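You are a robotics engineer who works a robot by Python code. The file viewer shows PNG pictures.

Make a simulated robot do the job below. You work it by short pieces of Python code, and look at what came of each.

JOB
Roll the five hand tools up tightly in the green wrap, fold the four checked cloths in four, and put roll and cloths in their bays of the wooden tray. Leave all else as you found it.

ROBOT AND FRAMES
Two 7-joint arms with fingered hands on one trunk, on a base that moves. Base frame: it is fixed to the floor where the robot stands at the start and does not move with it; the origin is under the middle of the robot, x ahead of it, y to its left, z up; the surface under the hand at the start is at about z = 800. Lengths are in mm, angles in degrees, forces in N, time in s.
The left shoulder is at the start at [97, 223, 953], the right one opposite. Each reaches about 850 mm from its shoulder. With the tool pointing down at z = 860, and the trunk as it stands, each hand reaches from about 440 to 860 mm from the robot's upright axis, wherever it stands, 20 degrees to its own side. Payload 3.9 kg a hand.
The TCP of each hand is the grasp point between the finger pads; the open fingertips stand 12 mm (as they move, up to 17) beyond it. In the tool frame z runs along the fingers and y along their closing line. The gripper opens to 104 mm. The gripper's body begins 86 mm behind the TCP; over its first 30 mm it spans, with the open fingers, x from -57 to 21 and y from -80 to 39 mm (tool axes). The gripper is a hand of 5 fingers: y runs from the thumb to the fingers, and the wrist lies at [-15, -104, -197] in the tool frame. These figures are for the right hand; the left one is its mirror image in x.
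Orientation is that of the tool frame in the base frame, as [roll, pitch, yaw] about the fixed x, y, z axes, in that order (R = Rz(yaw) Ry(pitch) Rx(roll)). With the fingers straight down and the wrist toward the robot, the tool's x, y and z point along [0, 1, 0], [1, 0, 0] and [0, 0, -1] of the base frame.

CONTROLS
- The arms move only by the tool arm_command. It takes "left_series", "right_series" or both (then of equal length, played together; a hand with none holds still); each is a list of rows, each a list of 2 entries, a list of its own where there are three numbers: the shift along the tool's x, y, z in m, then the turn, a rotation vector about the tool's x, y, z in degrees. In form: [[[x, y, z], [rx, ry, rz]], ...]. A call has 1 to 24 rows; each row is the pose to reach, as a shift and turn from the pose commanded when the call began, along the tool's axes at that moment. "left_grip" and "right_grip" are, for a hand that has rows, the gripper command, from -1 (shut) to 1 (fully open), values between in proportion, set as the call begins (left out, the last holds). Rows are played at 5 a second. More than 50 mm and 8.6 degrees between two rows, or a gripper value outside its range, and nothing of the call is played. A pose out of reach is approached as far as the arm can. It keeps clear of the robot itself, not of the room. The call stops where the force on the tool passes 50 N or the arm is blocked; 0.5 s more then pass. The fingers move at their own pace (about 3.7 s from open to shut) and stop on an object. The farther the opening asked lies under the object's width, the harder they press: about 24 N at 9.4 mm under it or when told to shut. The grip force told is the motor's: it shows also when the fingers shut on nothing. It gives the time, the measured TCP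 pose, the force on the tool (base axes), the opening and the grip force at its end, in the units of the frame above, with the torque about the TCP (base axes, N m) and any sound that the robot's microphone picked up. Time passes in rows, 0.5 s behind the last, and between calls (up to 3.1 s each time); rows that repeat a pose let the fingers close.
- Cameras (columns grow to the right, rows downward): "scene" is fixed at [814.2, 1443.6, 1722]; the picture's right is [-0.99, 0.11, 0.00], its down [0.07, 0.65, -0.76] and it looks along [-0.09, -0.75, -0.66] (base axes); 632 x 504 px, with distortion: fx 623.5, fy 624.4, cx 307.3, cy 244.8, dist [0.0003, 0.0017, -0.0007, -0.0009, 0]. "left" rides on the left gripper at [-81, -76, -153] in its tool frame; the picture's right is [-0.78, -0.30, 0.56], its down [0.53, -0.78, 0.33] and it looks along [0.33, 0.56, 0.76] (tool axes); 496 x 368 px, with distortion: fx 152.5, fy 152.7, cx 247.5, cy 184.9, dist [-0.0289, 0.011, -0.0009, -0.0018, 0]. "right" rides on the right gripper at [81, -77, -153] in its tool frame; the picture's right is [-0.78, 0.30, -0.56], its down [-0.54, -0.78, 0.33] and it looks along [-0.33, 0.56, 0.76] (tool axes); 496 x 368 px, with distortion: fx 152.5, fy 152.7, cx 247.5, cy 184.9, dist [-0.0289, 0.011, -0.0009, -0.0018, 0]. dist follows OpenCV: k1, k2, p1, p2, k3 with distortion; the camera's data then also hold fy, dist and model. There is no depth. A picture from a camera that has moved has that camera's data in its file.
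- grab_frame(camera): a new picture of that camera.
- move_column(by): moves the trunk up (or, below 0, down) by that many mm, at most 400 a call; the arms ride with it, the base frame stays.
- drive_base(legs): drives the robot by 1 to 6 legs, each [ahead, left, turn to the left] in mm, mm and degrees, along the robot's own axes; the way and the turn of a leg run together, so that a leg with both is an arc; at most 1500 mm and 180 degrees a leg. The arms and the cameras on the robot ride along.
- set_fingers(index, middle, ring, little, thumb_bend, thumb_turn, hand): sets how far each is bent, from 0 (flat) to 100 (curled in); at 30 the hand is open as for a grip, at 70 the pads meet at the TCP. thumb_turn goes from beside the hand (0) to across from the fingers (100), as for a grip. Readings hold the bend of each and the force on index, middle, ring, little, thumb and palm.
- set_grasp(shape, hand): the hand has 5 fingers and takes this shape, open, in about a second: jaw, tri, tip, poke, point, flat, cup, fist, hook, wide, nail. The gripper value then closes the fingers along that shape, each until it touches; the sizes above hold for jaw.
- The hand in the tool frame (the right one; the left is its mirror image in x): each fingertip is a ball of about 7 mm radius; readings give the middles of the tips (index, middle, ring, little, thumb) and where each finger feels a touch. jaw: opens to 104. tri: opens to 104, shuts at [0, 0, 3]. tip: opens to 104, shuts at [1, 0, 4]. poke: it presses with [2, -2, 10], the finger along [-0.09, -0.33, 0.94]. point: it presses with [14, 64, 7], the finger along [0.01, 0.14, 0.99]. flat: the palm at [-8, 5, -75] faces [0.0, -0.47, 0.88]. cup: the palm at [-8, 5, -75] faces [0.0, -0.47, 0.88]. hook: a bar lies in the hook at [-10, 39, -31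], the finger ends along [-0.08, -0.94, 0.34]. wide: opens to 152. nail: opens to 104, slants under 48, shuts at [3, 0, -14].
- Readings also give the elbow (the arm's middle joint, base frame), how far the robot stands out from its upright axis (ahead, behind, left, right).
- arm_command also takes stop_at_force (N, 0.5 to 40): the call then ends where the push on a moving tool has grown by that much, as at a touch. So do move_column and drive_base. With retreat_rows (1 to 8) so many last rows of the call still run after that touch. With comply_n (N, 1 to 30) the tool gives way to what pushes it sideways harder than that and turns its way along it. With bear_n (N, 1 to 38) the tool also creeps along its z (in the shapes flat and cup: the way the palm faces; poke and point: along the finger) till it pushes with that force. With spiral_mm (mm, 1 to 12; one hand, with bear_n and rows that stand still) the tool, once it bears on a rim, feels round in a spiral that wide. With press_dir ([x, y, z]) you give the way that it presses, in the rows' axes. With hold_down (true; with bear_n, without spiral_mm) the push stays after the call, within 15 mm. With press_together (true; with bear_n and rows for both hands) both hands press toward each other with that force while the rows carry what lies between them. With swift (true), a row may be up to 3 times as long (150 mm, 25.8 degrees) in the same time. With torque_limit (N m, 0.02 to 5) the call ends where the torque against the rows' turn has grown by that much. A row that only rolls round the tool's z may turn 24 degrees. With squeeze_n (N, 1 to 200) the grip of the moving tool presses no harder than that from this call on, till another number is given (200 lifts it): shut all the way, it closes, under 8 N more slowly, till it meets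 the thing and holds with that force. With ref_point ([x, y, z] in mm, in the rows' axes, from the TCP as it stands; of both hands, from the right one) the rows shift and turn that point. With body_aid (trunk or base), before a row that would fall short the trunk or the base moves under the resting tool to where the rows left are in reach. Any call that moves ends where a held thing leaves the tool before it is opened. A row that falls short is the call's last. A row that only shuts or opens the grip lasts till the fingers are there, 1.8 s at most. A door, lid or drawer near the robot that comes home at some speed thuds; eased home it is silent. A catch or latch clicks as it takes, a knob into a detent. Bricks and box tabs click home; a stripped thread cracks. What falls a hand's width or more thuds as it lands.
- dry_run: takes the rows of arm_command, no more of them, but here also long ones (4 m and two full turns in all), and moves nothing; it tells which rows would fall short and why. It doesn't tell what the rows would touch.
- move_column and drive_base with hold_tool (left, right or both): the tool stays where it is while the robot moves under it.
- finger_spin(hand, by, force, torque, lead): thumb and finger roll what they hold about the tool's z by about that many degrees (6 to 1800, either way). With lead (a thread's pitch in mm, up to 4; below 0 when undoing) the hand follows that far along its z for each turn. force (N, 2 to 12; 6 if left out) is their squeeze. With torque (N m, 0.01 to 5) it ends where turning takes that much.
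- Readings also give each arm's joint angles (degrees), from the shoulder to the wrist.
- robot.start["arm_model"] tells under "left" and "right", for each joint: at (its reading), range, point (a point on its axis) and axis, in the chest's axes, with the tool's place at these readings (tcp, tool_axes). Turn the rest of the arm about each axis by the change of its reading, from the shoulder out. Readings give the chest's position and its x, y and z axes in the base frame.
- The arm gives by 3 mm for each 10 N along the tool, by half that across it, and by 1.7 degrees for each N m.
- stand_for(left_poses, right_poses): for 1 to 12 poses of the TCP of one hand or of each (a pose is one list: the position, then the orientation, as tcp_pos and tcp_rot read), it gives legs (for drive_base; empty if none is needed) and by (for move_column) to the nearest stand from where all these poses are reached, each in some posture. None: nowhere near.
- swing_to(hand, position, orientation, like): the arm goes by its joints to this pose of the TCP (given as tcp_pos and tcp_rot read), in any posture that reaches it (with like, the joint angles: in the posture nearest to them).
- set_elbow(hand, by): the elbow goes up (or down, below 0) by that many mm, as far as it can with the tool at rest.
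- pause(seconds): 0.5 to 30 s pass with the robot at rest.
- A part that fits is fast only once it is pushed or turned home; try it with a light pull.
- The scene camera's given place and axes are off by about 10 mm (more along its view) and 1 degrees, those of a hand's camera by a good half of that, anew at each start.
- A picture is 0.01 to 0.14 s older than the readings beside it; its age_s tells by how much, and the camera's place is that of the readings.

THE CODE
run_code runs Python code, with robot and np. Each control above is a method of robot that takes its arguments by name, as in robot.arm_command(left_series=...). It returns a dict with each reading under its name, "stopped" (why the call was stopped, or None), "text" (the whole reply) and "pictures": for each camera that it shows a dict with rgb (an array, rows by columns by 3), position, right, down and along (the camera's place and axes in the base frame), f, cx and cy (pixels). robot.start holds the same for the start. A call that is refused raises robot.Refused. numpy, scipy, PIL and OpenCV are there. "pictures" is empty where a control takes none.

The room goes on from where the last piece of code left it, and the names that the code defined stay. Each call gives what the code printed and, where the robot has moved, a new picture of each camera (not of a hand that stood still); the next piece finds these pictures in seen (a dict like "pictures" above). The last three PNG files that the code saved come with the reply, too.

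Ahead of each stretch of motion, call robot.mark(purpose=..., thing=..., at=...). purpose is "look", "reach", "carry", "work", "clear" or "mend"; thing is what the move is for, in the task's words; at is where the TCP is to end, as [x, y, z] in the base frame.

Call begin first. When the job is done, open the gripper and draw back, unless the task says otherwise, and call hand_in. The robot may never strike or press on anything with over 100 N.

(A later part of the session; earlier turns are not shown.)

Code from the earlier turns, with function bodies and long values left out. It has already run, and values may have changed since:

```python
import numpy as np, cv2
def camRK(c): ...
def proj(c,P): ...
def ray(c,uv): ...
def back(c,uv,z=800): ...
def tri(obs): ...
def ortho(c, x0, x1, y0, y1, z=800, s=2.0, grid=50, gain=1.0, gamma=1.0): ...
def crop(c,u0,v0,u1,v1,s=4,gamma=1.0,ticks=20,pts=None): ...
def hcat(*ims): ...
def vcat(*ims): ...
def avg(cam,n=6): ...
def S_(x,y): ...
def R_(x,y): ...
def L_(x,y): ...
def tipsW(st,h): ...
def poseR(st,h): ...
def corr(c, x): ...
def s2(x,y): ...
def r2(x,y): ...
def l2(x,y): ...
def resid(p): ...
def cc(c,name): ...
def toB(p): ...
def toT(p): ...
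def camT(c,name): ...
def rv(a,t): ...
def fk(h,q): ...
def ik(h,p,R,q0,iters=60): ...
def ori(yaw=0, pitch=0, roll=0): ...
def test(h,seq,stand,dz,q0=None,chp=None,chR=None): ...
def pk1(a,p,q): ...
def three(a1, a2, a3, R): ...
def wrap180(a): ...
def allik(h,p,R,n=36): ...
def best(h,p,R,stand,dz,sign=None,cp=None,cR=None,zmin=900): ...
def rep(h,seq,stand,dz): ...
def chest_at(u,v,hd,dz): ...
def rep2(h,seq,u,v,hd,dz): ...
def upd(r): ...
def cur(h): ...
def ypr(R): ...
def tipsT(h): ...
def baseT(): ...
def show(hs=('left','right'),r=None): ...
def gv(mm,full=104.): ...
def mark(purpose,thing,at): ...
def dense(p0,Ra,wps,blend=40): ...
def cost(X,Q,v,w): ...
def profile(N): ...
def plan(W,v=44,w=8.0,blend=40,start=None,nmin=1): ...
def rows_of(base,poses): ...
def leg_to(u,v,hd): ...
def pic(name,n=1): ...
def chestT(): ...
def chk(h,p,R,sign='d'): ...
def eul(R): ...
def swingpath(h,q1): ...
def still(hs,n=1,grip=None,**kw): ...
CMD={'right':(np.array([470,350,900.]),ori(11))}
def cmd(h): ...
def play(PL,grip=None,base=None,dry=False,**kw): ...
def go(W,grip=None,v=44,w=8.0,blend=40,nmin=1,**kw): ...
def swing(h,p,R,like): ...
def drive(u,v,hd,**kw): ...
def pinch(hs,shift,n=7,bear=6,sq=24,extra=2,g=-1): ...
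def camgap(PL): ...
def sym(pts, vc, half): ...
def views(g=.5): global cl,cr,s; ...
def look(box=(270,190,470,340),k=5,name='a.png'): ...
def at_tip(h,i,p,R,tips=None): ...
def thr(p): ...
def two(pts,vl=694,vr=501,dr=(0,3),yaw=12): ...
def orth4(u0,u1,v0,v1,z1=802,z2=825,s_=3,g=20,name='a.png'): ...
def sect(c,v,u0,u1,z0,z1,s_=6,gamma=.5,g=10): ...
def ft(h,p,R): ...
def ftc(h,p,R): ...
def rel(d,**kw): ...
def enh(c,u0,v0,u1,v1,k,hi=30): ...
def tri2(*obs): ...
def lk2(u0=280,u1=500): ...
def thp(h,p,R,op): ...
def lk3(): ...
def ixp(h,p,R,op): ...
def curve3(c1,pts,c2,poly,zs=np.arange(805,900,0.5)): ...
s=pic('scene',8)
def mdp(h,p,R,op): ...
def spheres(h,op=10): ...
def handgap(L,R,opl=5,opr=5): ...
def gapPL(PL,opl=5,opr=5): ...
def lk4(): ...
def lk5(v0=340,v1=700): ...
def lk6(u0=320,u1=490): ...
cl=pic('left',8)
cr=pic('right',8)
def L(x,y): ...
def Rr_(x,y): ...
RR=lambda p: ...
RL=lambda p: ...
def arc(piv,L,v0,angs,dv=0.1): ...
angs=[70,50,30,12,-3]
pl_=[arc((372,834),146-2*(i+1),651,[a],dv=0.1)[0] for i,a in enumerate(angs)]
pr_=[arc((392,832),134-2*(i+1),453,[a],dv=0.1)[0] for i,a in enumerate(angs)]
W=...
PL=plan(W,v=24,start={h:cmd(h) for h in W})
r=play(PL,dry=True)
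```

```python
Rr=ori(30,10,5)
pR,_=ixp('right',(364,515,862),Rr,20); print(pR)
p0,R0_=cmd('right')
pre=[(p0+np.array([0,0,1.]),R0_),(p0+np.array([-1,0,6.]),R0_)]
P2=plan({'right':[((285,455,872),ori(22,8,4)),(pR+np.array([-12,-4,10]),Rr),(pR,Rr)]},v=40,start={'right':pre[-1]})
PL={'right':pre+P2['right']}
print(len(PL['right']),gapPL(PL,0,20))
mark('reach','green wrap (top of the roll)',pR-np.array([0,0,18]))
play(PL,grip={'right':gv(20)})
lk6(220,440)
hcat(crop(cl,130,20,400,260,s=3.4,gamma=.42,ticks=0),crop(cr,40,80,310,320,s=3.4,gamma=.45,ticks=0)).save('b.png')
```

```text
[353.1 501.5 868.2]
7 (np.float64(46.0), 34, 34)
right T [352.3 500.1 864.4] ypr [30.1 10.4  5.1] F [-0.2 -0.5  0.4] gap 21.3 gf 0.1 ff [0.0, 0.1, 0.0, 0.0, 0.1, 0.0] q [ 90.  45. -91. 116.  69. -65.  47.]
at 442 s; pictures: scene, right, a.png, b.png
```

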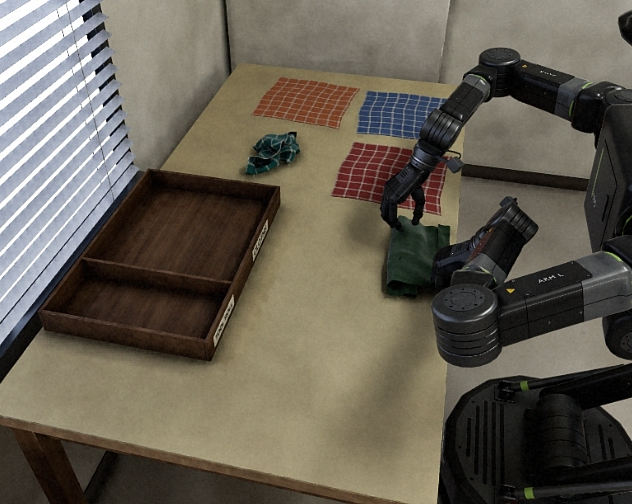

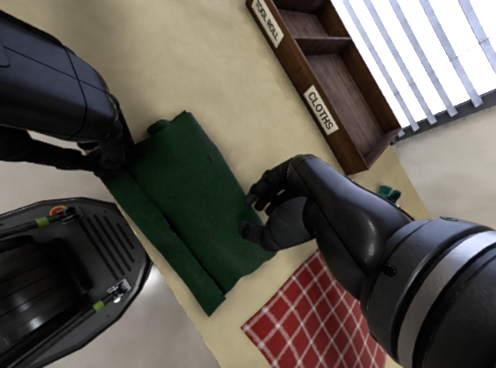

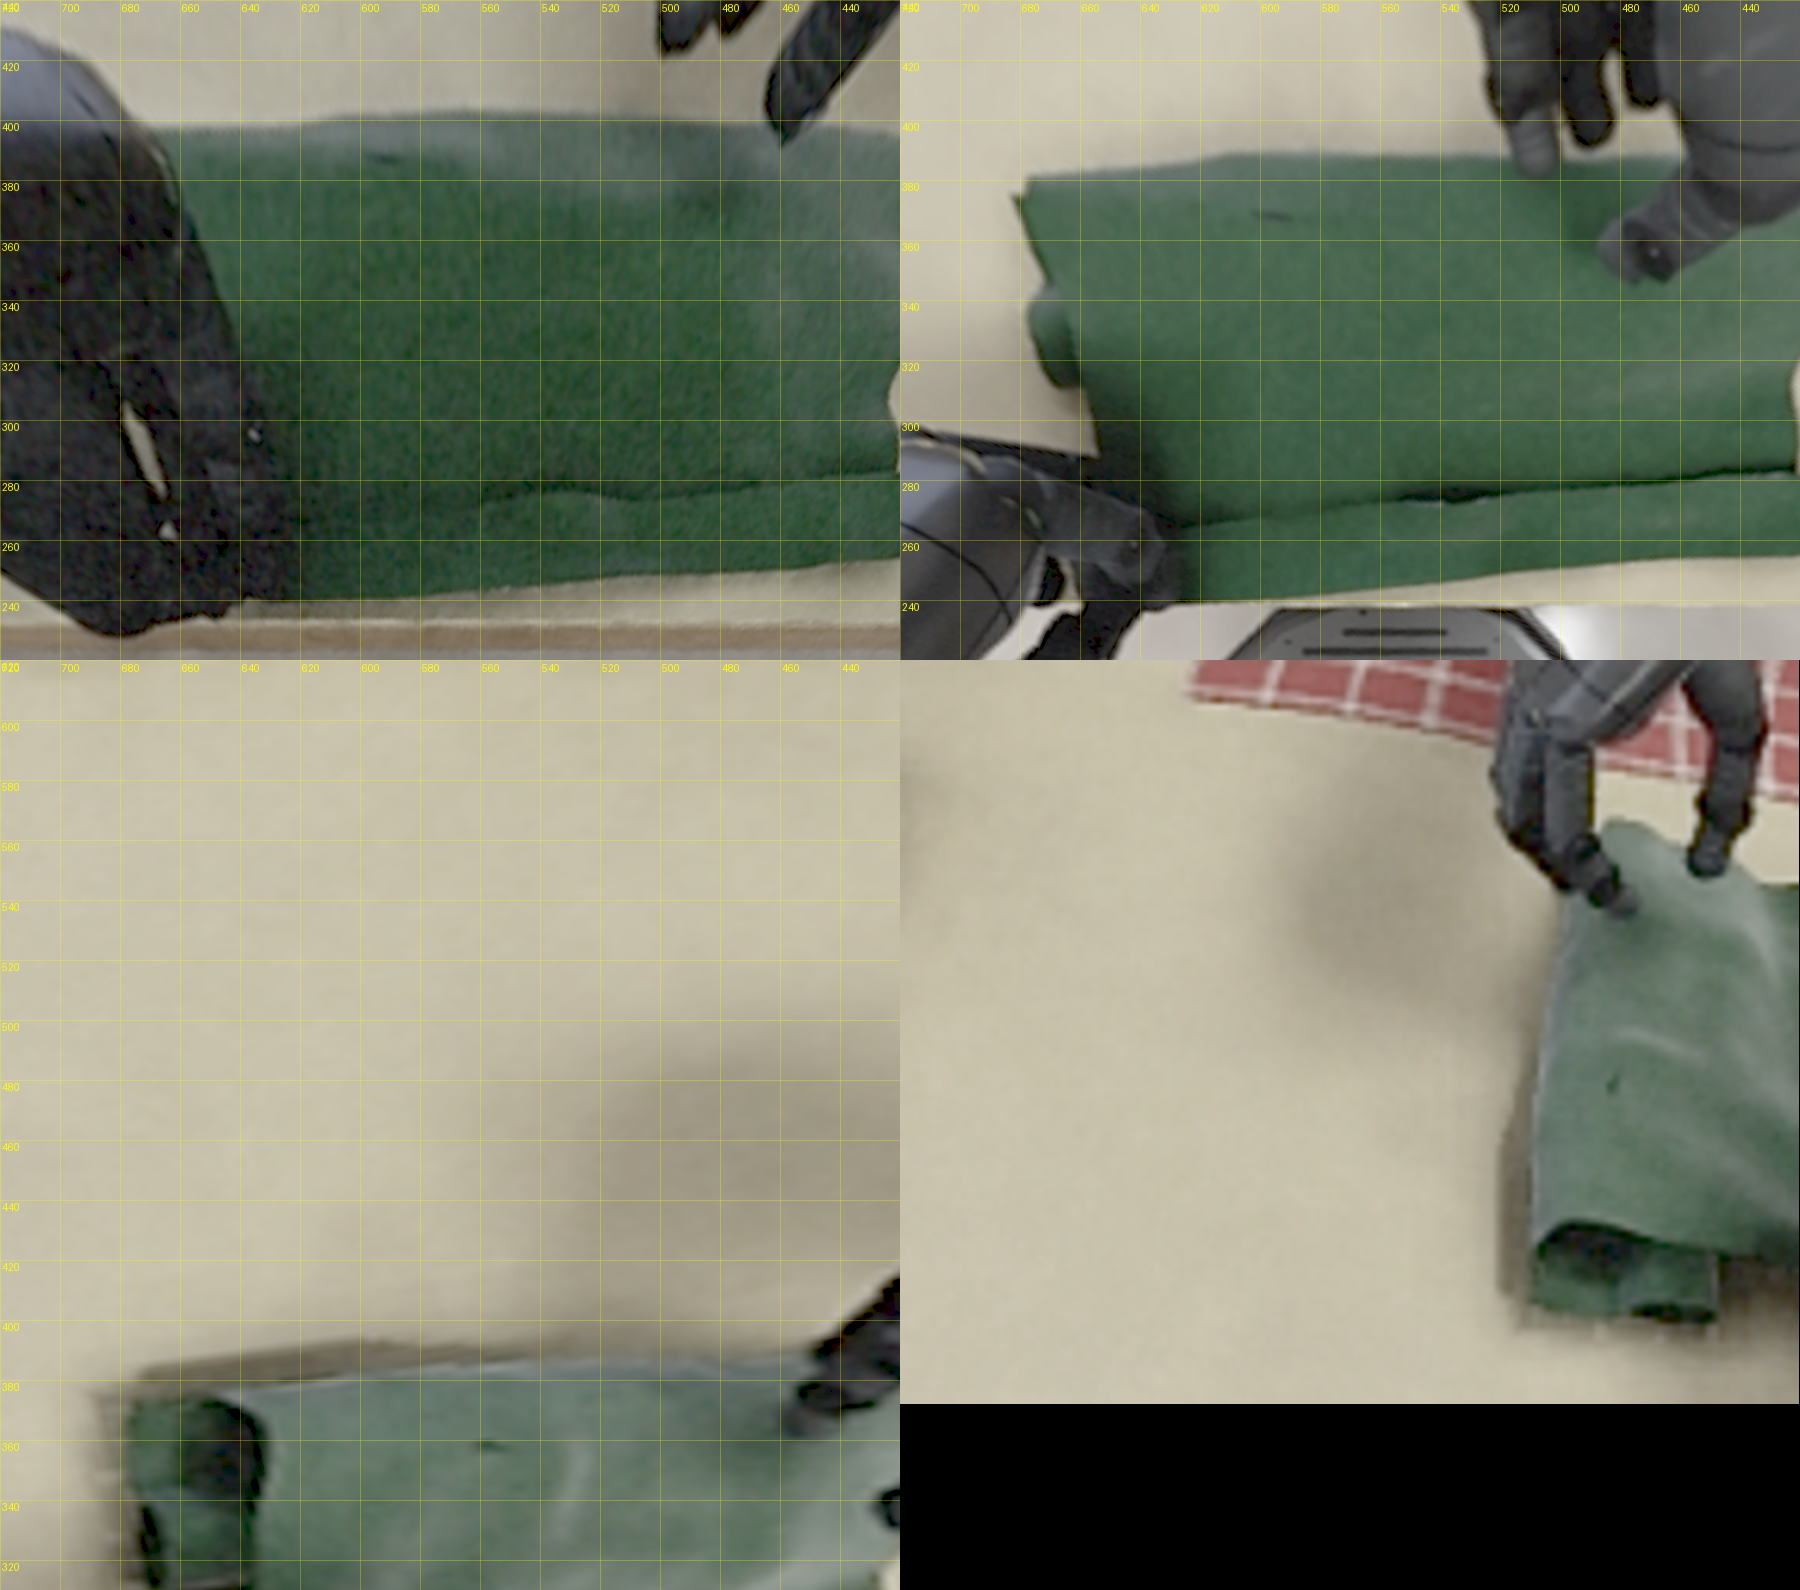

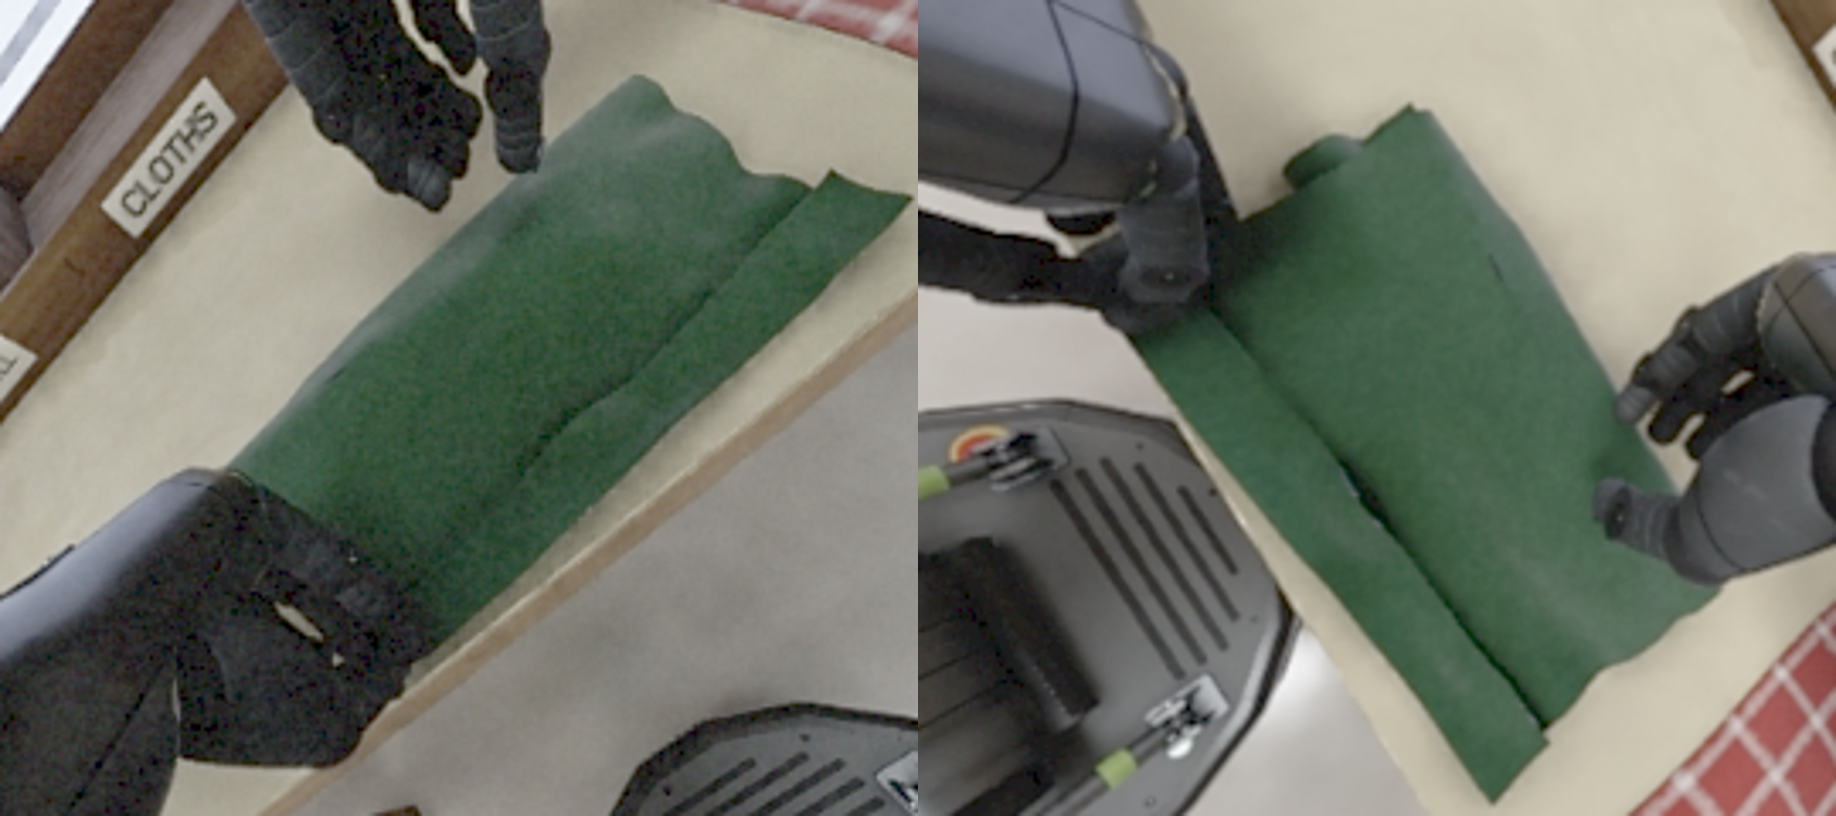

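```python
r=rel({'right':(-2,0,-30)},v=10,stop_at_force=2.5)
print(tipsT('right'))
```

```text
STOPPED: stopped in row 5 (right hand): the force on the tool changed by as much as was asked; the commanded pose now lies on the row's line, as far along as the tool got
right T [351.7 499.5 835.4] ypr [30.1 10.3  5. ] F [0.6 0.5 2.1] gap 20.6 gf 0.1 ff [0.1, 0.0, 0.0, 0.0, 0.0, 0.0] q [ 88.  45. -94. 116.  65. -62.  48.]
[[362.3 512.7 829.1]
 [370.9 498.8 827.8]
 [380.  485.2 830.3]
 [392.4 471.4 839.5]
 [335.3 489.6 836.2]]
at 444 s; pictures: scene, right
```

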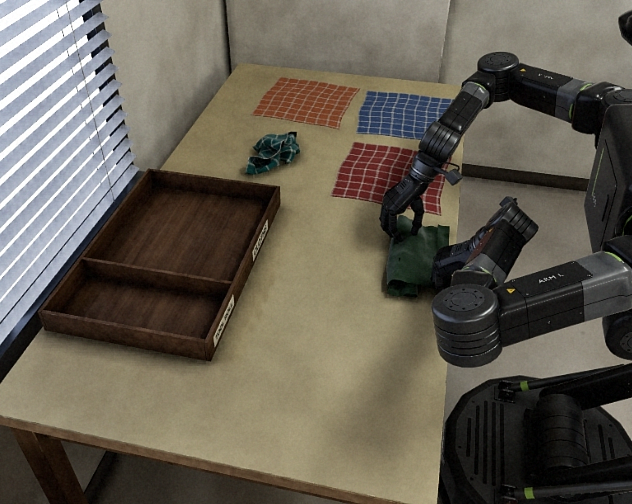

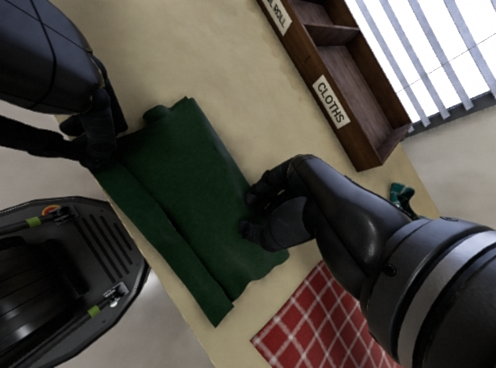

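```python
Rl=ori(-20,10,-5)
pL,_=ixp('left',(350,600,864),Rl,20); print(pL)
p0,R0_=cmd('left')
pre=[(p0+np.array([0,0,1.]),R0_),(p0+np.array([-1,0,6.]),R0_)]
P2=plan({'left':[((255,634,872),ori(-14,8,-4)),(pL+np.array([-14,3,10]),Rl),(pL,Rl)]},v=40,start={'left':pre[-1]})
PL={'left':pre+P2['left']}
print(len(PL['left']),gapPL(PL,20,20))
mark('reach','green wrap (top of the roll)',pL-np.array([0,0,18]))
if gapPL(PL,20,20)[0]>12:
    play(PL,grip={'left':gv(20)})
lk6(220,440)
hcat(crop(cl,186,80,456,320,s=3.4,gamma=.42,ticks=0),crop(cr,60,80,330,340,s=3.4,gamma=.45,ticks=0)).save('b.png'); show()
```

```text
[336.9 611.4 870.2]
7 (np.float64(0.5), 34, 34)
left T [236.1 638.2 823.6] ypr [-9.9  6.4 -4. ] F [ 0.6 -0.3  0.3] gap 1.8 gf 20.7 ff [0.0, 0.1, 0.0, 0.0, 0.0, 0.0] q [  85.   31. -101.  137.   41.  -87.  102.]
right T [351.7 499.5 835.4] ypr [30.1 10.3  5. ] F [0.6 0.5 2.1] gap 20.6 gf 0.1 ff [0.1, 0.0, 0.0, 0.0, 0.0, 0.0] q [ 88.  45. -94. 116.  65. -62.  48.]
at 445 s; pictures: a.png, b.png
```

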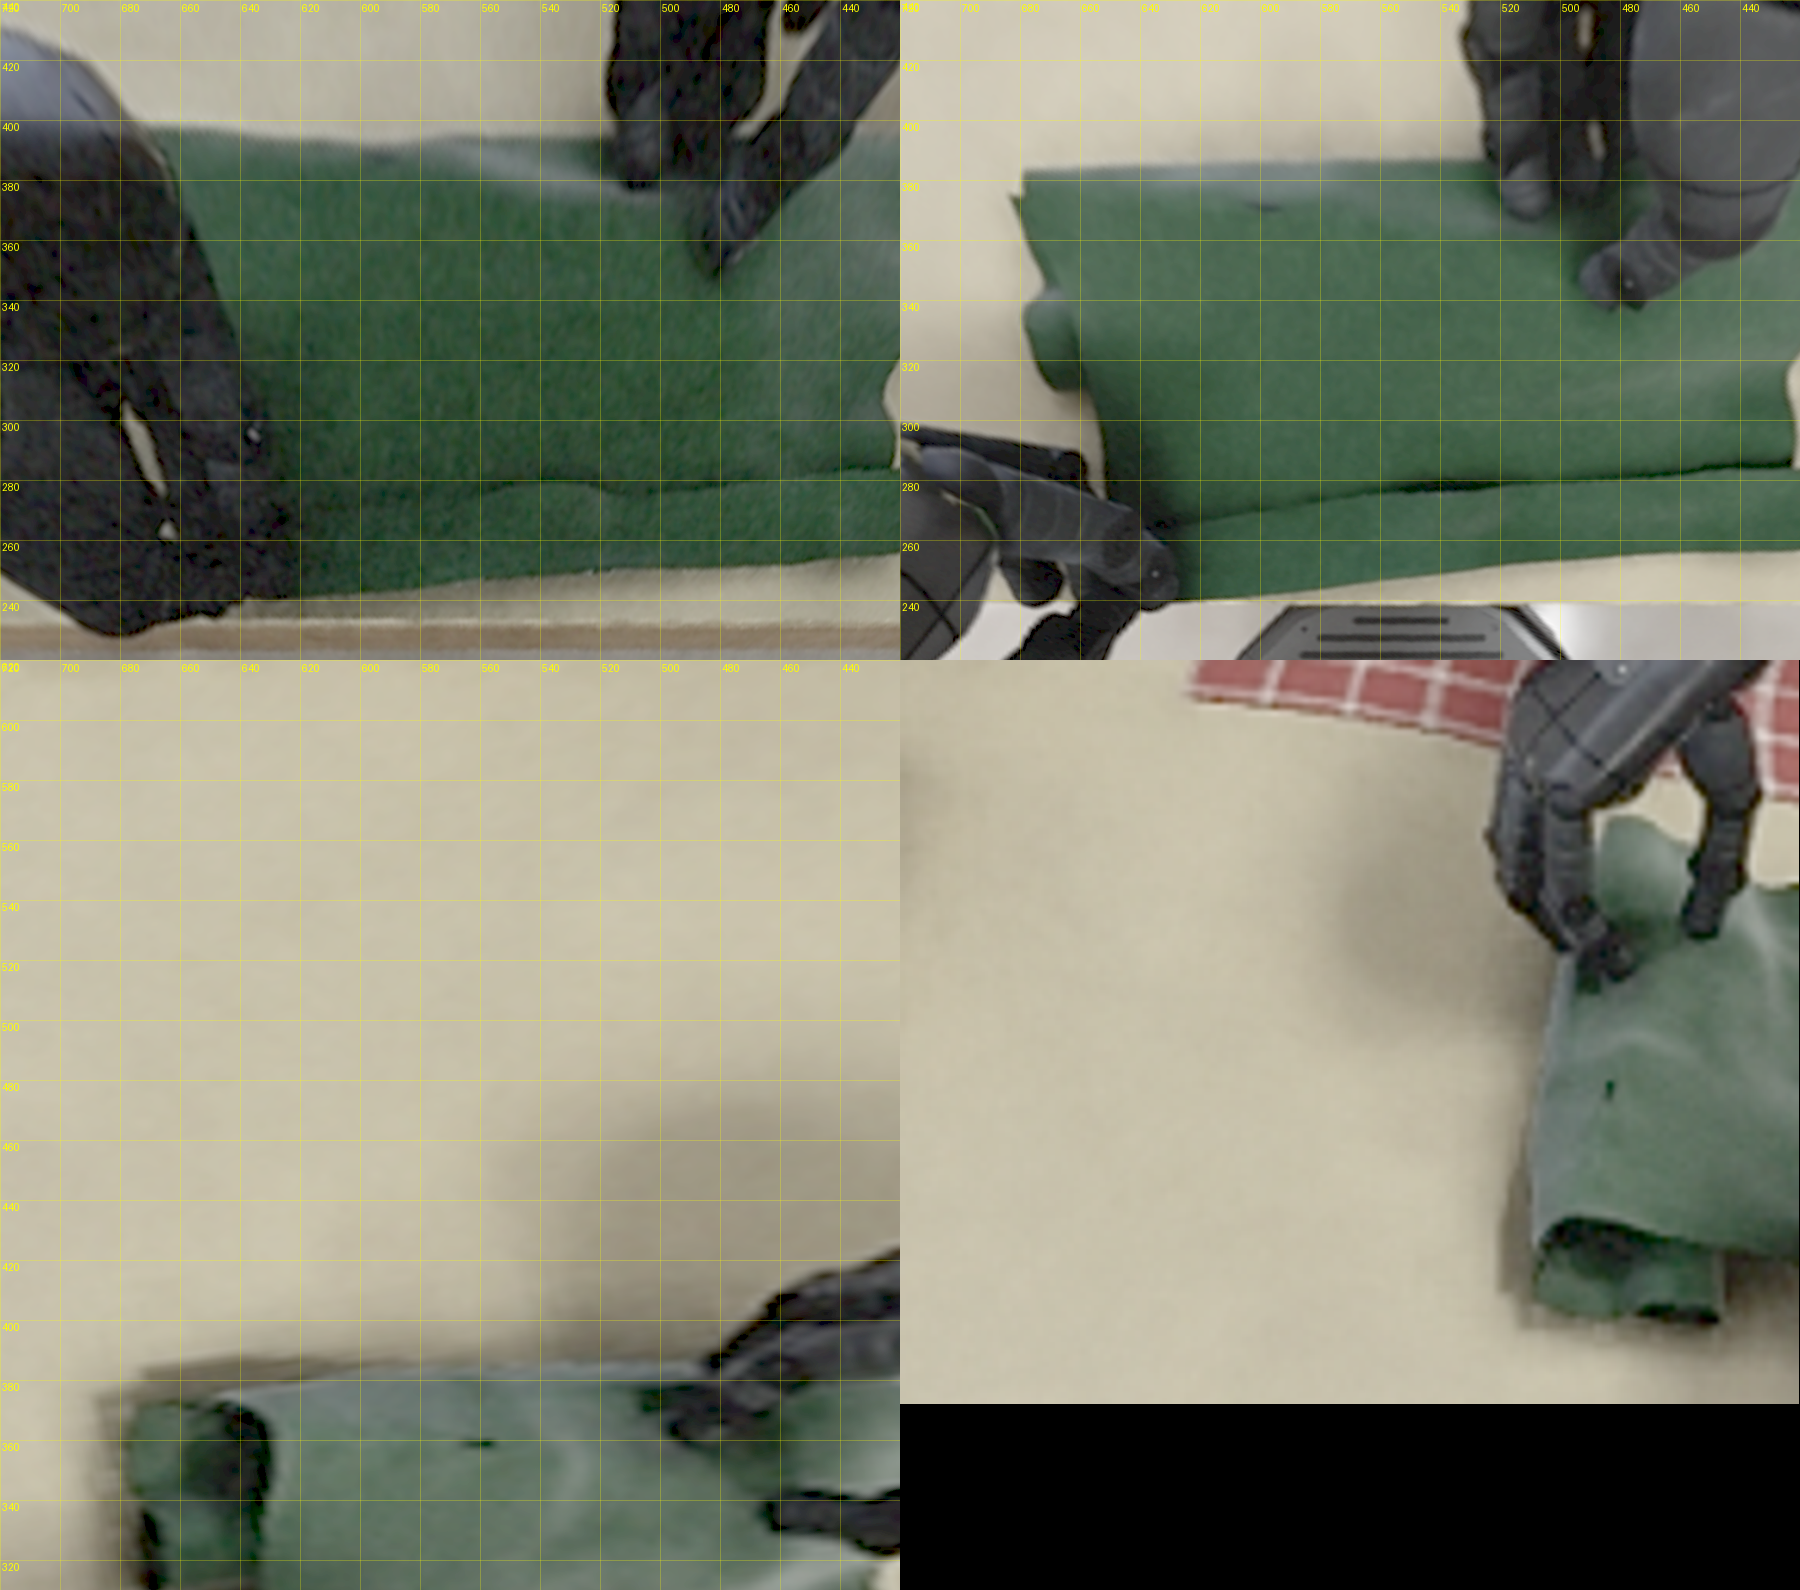

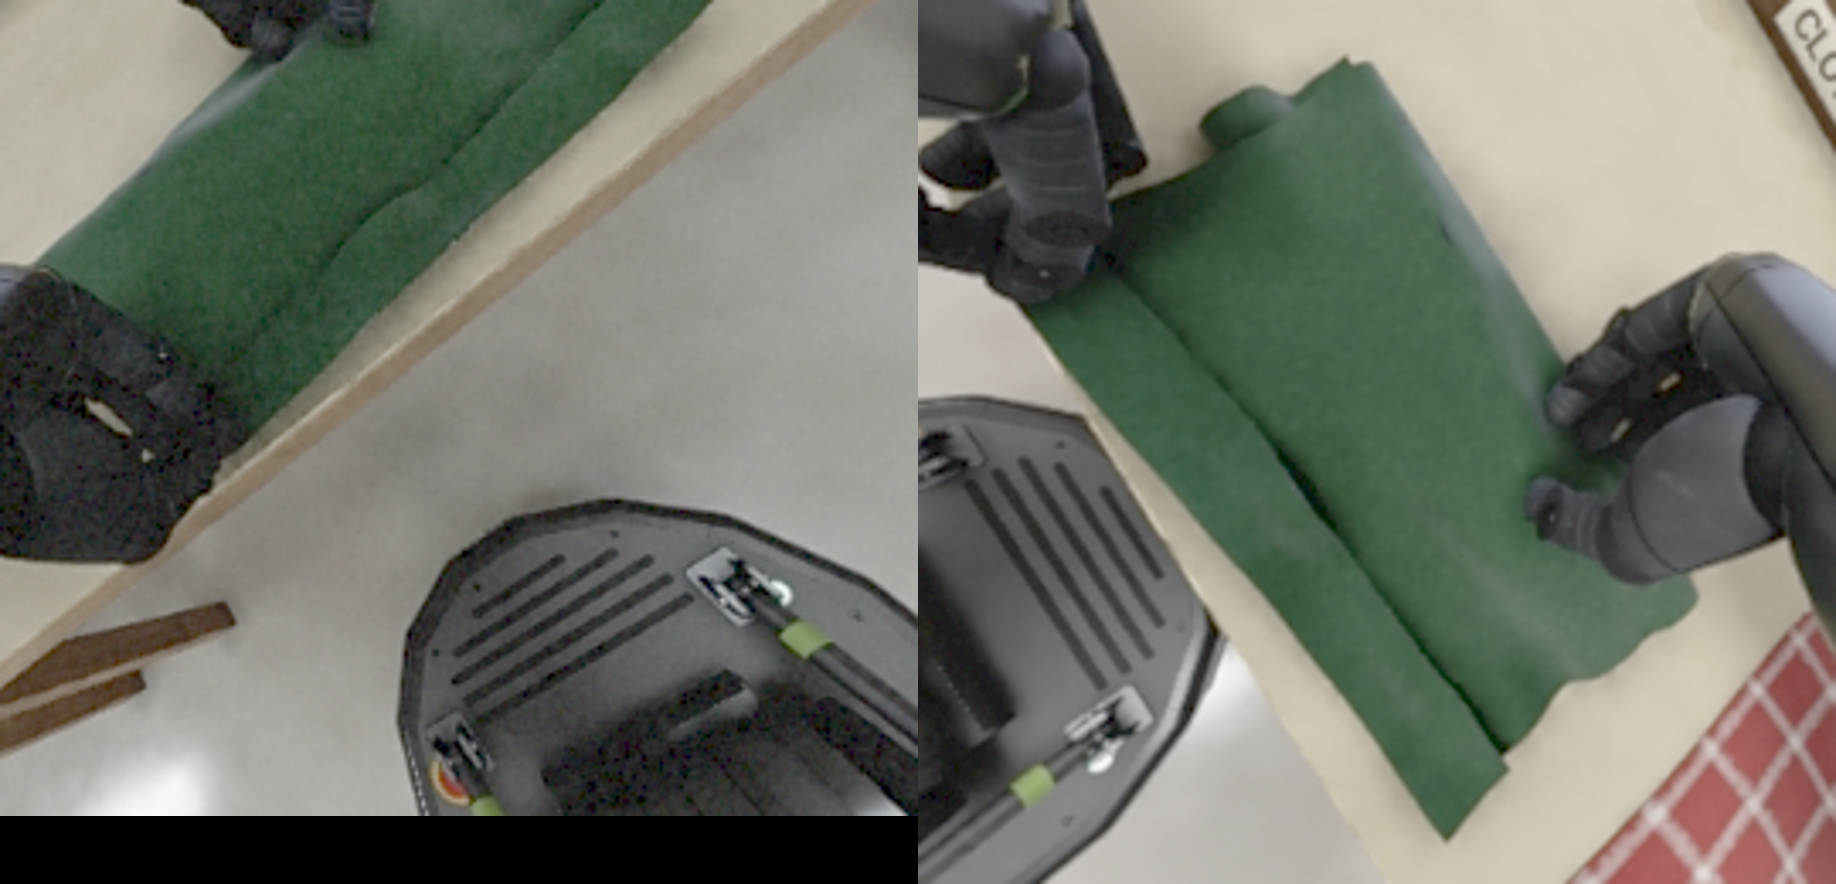

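```python
for yaw,roll,vv in [(-28,-6,606),(-32,-8,606),(-35,-8,608)]:
    Rl=ori(yaw,8,roll)
    pL,_=ixp('left',(348,vv,864),Rl,20)
    P2=plan({'left':[((255,636,872),ori(yaw+8,8,roll)),(pL+np.array([-14,3,10]),Rl),(pL,Rl)]},v=40,start={'left':pre[-1]})
    PL={'left':pre+P2['left']}
    g=gapPL(PL,20,20); g2=handgap((pL-np.array([0,0,20]),Rl),cmd('right'),20,20); print(pL,len(PL['left']),g,g2)
    if min(g[0],g2[0])>16: break
mark('reach','green wrap (top of the roll)',pL-np.array([0,0,18]))
if min(g[0],g2[0])>16:
    play(PL,grip={'left':gv(20)})
lk6(220,440)
hcat(crop(cl,186,80,456,320,s=3.4,gamma=.42,ticks=0),crop(cr,60,80,330,340,s=3.4,gamma=.45,ticks=0)).save('b.png'); print(tipsT('left'))
```

```text
[336.5 619.2 869.5] 7 (np.float64(20.0), 34, 34) (np.float64(12.8), 34, 34)
[337.4 620.1 869.3] 8 (np.float64(29.9), 34, 34) (np.float64(23.2), 34, 34)
left T [337.9 621.  865.3] ypr [-32.1   8.5  -8.1] F [0.2 0.1 0. ] gap 19.9 gf 0.0 ff [0.0, 0.0, 0.0, 0.0, 0.1, 0.0] q [ 92.  34. -95. 115.  66. -62.  58.]
[[348.4 606.  859.4]
 [356.4 621.8 857.4]
 [367.9 635.1 859.3]
 [378.8 647.6 868.4]
 [322.6 630.9 864.3]]
at 447 s; pictures: scene, left, a.png, b.png
```

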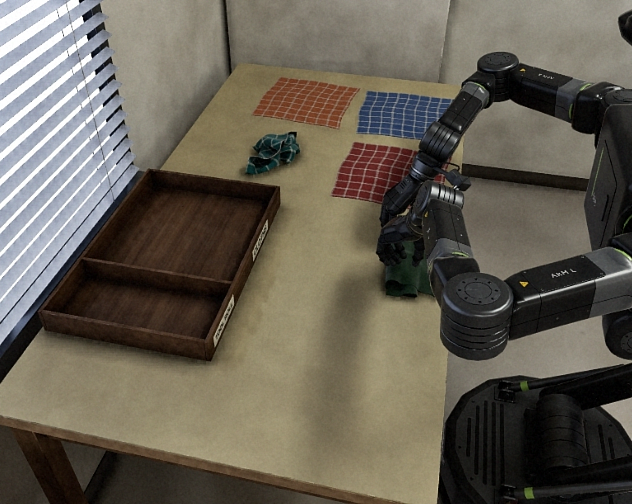

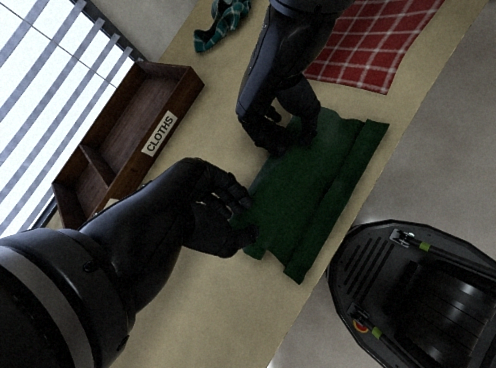

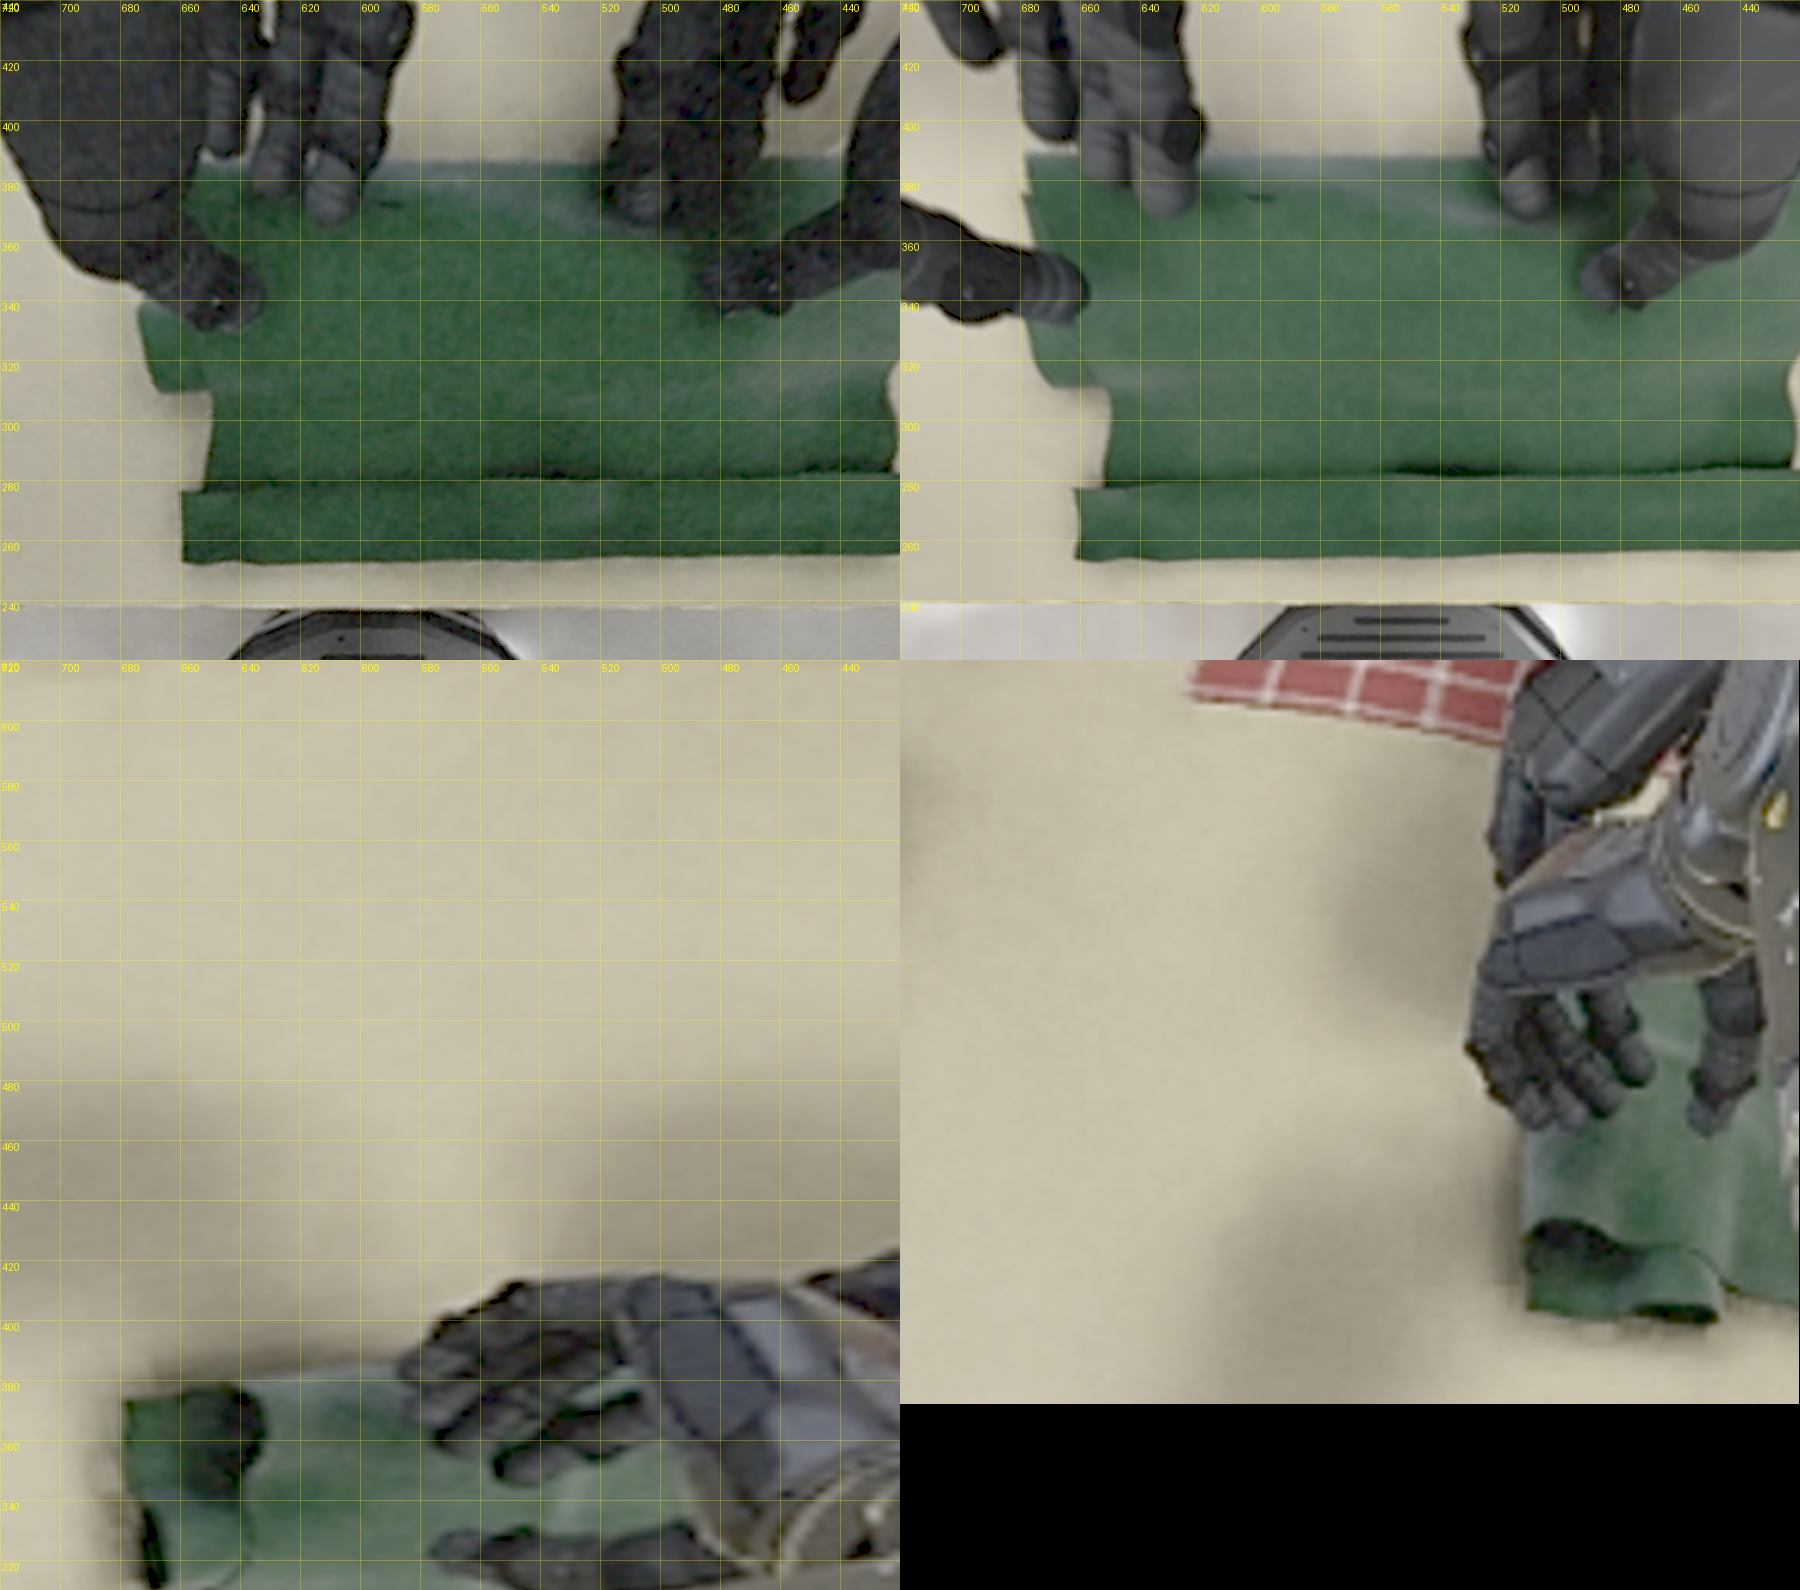

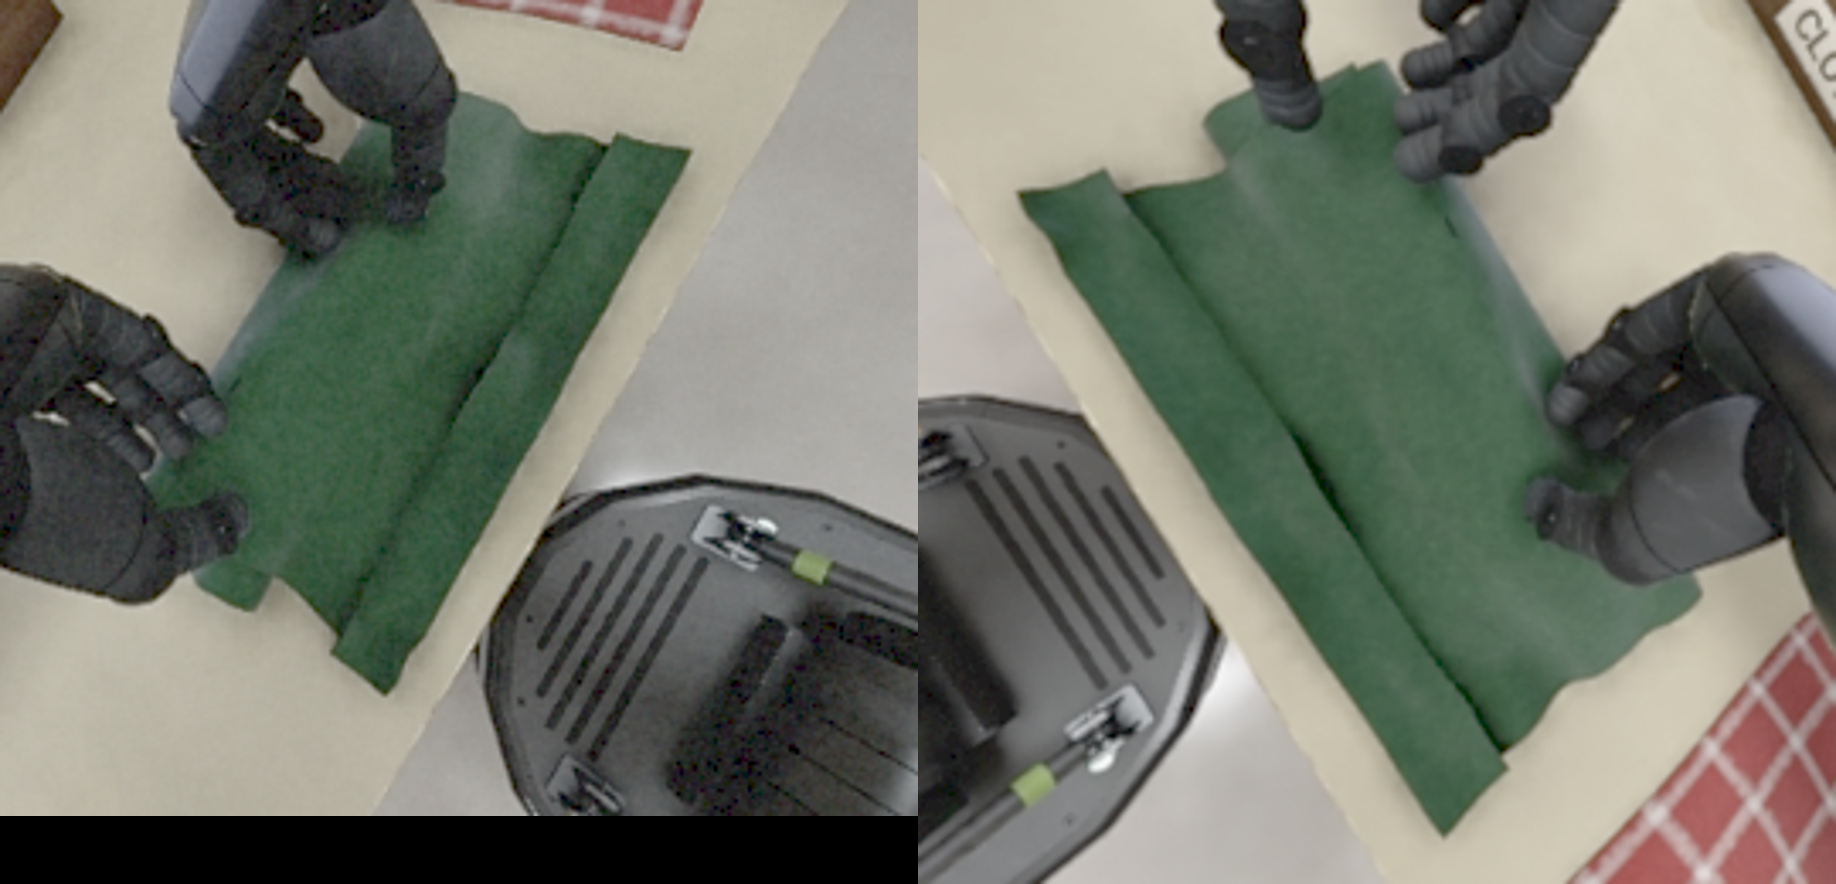

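```python
Rl=ori(-28,-28,-4); Rr=ori(28,-20,4)
pL,_=thp('left',(331,618,840),Rl,20); pR,_=thp('right',(338,497,840),Rr,20)
W={'left':[(pL,Rl)],'right':[(thp('right',(336,492,842),ori(29,-4,5),20)[0],ori(29,-4,5)),(pR,Rr)]}
PL=plan(W,v=30,start={h:cmd(h) for h in W}); print(len(PL['left']),gapPL(PL,20,20)); r=play(PL,dry=True)
if 'every row' in r['text'] and gapPL(PL,20,20)[0]>15:
    mark('reach','green wrap (overlap on the roll)',pR-np.array([0,0,6]))
    play(PL)
    print(tipsT('left'));print(tipsT('right'))
```

```text
6 (np.float64(34.9), 34, 34)
dry 6 every row is in reach
left fingertips at the last pose, as now bent (base frame): [[523.0, 459.0, 852.0], [536.0, 471.0, 851.0], [548.0, 483.0, 853.0], [557.0, 497.0, 864.0], [506.0, 486.0, 836.0]]
right fingertips at the last pose, as now bent (base frame): [[506.0, 380.0, 851.0], [510.0, 363.0, 849.0], [512.0, 347.0, 853.0], [514.0, 331.0, 863.0], [474.0, 368.0, 839.0]]
left T [344.2 612.4 847.3] ypr [-27.8 -27.4  -4.3] F [ 0.2 -0.   0.6] gap 19.9 gf 0.1 ff [0.0, 0.0, 0.0, 0.1, 0.0, 0.0] q [ 71.  42. -96. 130.  -2. -60.  85.]
right T [352.4 503.7 847.9] ypr [ 28.2 -20.1   3.9] F [-0.7 -0.4 -0.6] gap 19.9 gf 0.1 ff [0.0, 0.0, 0.0, 0.0, 0.0, 0.1] q [ 70.  56. -89. 131.  16. -49.  70.]
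[[356.3 598.3 852. ]
 [363.9 614.2 850.5]
 [372.4 629.2 854.6]
 [376.4 644.8 864.5]
 [331.8 619.4 835.8]]
[[364.4 517.  850.3]
 [373.  503.1 849.7]
 [380.3 488.5 852.7]
 [387.5 472.  862.9]
 [337.7 495.4 838.9]]
at 449 s; pictures: scene, right, left
```

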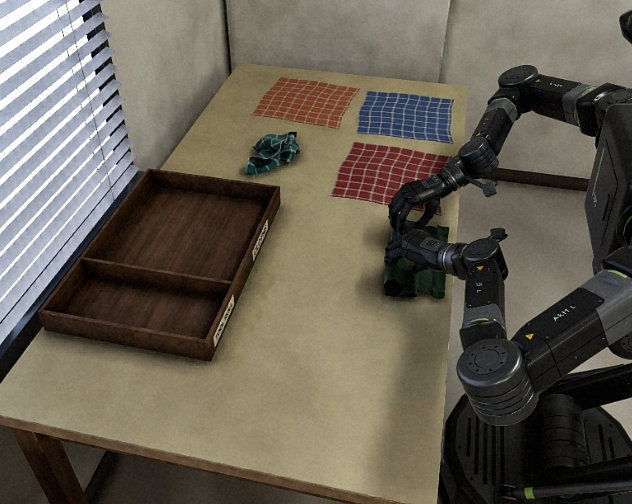

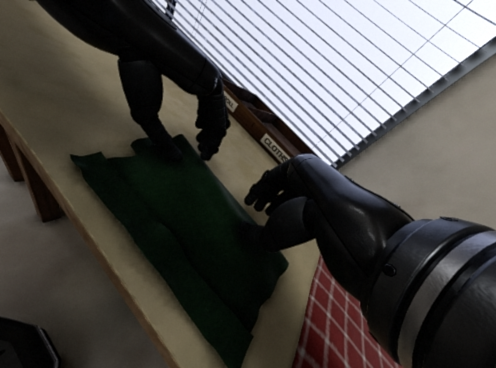

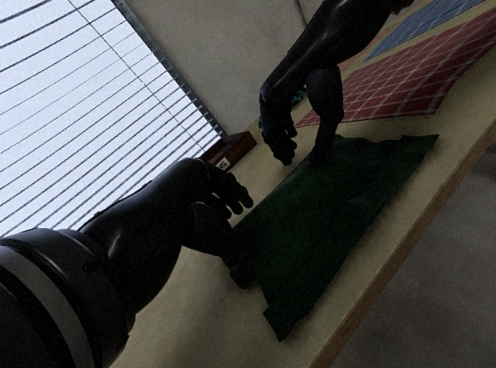

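```python
print(cur('left')[1].T@np.array([0,0,-1.]),cur('right')[1].T@np.array([0,0,-1.]))
mark('work','green wrap (roll it up)',(395,505,845))
still(('left','right'),4,bear_n=3,press_dir=[0,-0.41,0.91]); CMD.clear()
print(tipsT('left')[[0,1,4]]);print(tipsT('right')[[0,1,4]])
```

```text
[ 0.1 -0.5  0.9] [-0.1 -0.3  0.9]
left T [344.4 612.5 843.3] ypr [-27.8 -27.4  -4.3] F [0.1 0.3 0.6] gap 19.9 gf 0.0 ff [0.0, 0.1, 0.0, 0.0, 0.0, 0.0] q [ 70.  42. -96. 130.  -2. -60.  85.]
right T [350.9 504.3 841.5] ypr [ 28.2 -20.1   3.9] F [-0.7 -0.5 -0.9] gap 19.9 gf 0.1 ff [0.0, 0.1, 0.0, 0.0, 0.1, 0.1] q [ 69.  56. -89. 131.  15. -49.  71.]
[[356.4 598.3 848. ]
 [364.1 614.3 846.5]
 [332.  619.5 831.8]]
[[363.  517.6 843.9]
 [371.5 503.7 843.3]
 [337.3 497.2 833. ]]
at 450 s; pictures: scene, right, left
```

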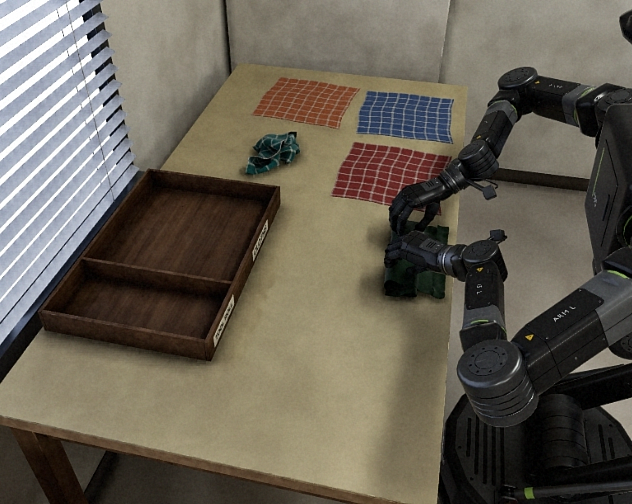

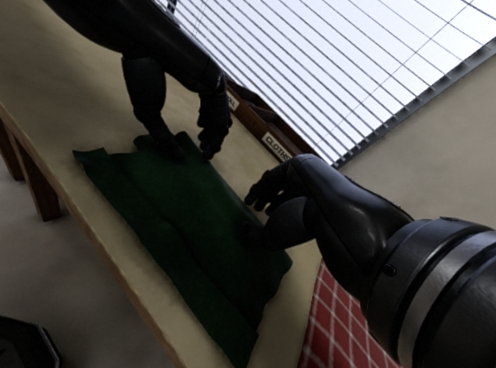

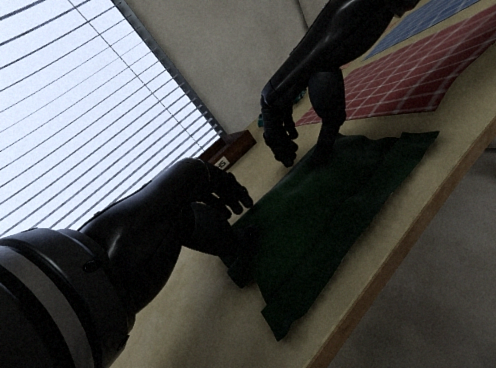

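```python
still(('left','right'),6,bear_n=4,press_dir=[0,-0.41,0.91]); CMD.clear()
print(tipsT('left')[[0,1,4]]);print(tipsT('right')[[0,1,4]])
def lk7(u0=230,u1=480):
    views()
    vcat(hcat(ortho(cl,u0,u1,400,700,z=812,s=3,gamma=.42,grid=20),ortho(cr,u0,u1,400,700,z=812,s=3,gamma=.42,grid=20)),hcat(sect(s,672,u0+20,u1-30,785,875,s_=4.5,gamma=.42),crop(s,330,205,460,310,s=6,gamma=.45,ticks=0))).save('a.png')
lk7()
```

```text
left T [343.5 611.6 838.9] ypr [-27.8 -27.4  -4.3] F [-0.4  0.2  3.7] gap 18.9 gf 0.0 ff [0.0, 0.0, 0.0, 0.0, 0.1, 0.0] q [ 70.  41. -96. 129.  -3. -60.  85.]
right T [349.6 504.1 831. ] ypr [ 28.2 -20.1   3.9] F [-0.5 -0.2  1.4] gap 20.3 gf 0.1 ff [0.1, 0.0, 0.0, 0.1, 0.1, 0.1] q [ 67.  56. -89. 130.  13. -48.  71.]
[[355.6 597.4 843.6]
 [363.2 613.4 842.1]
 [330.5 617.8 828.2]]
[[361.7 517.4 833.4]
 [370.3 503.5 832.8]
 [336.4 497.  822.4]]
at 452 s; pictures: scene, right, left, a.png
```

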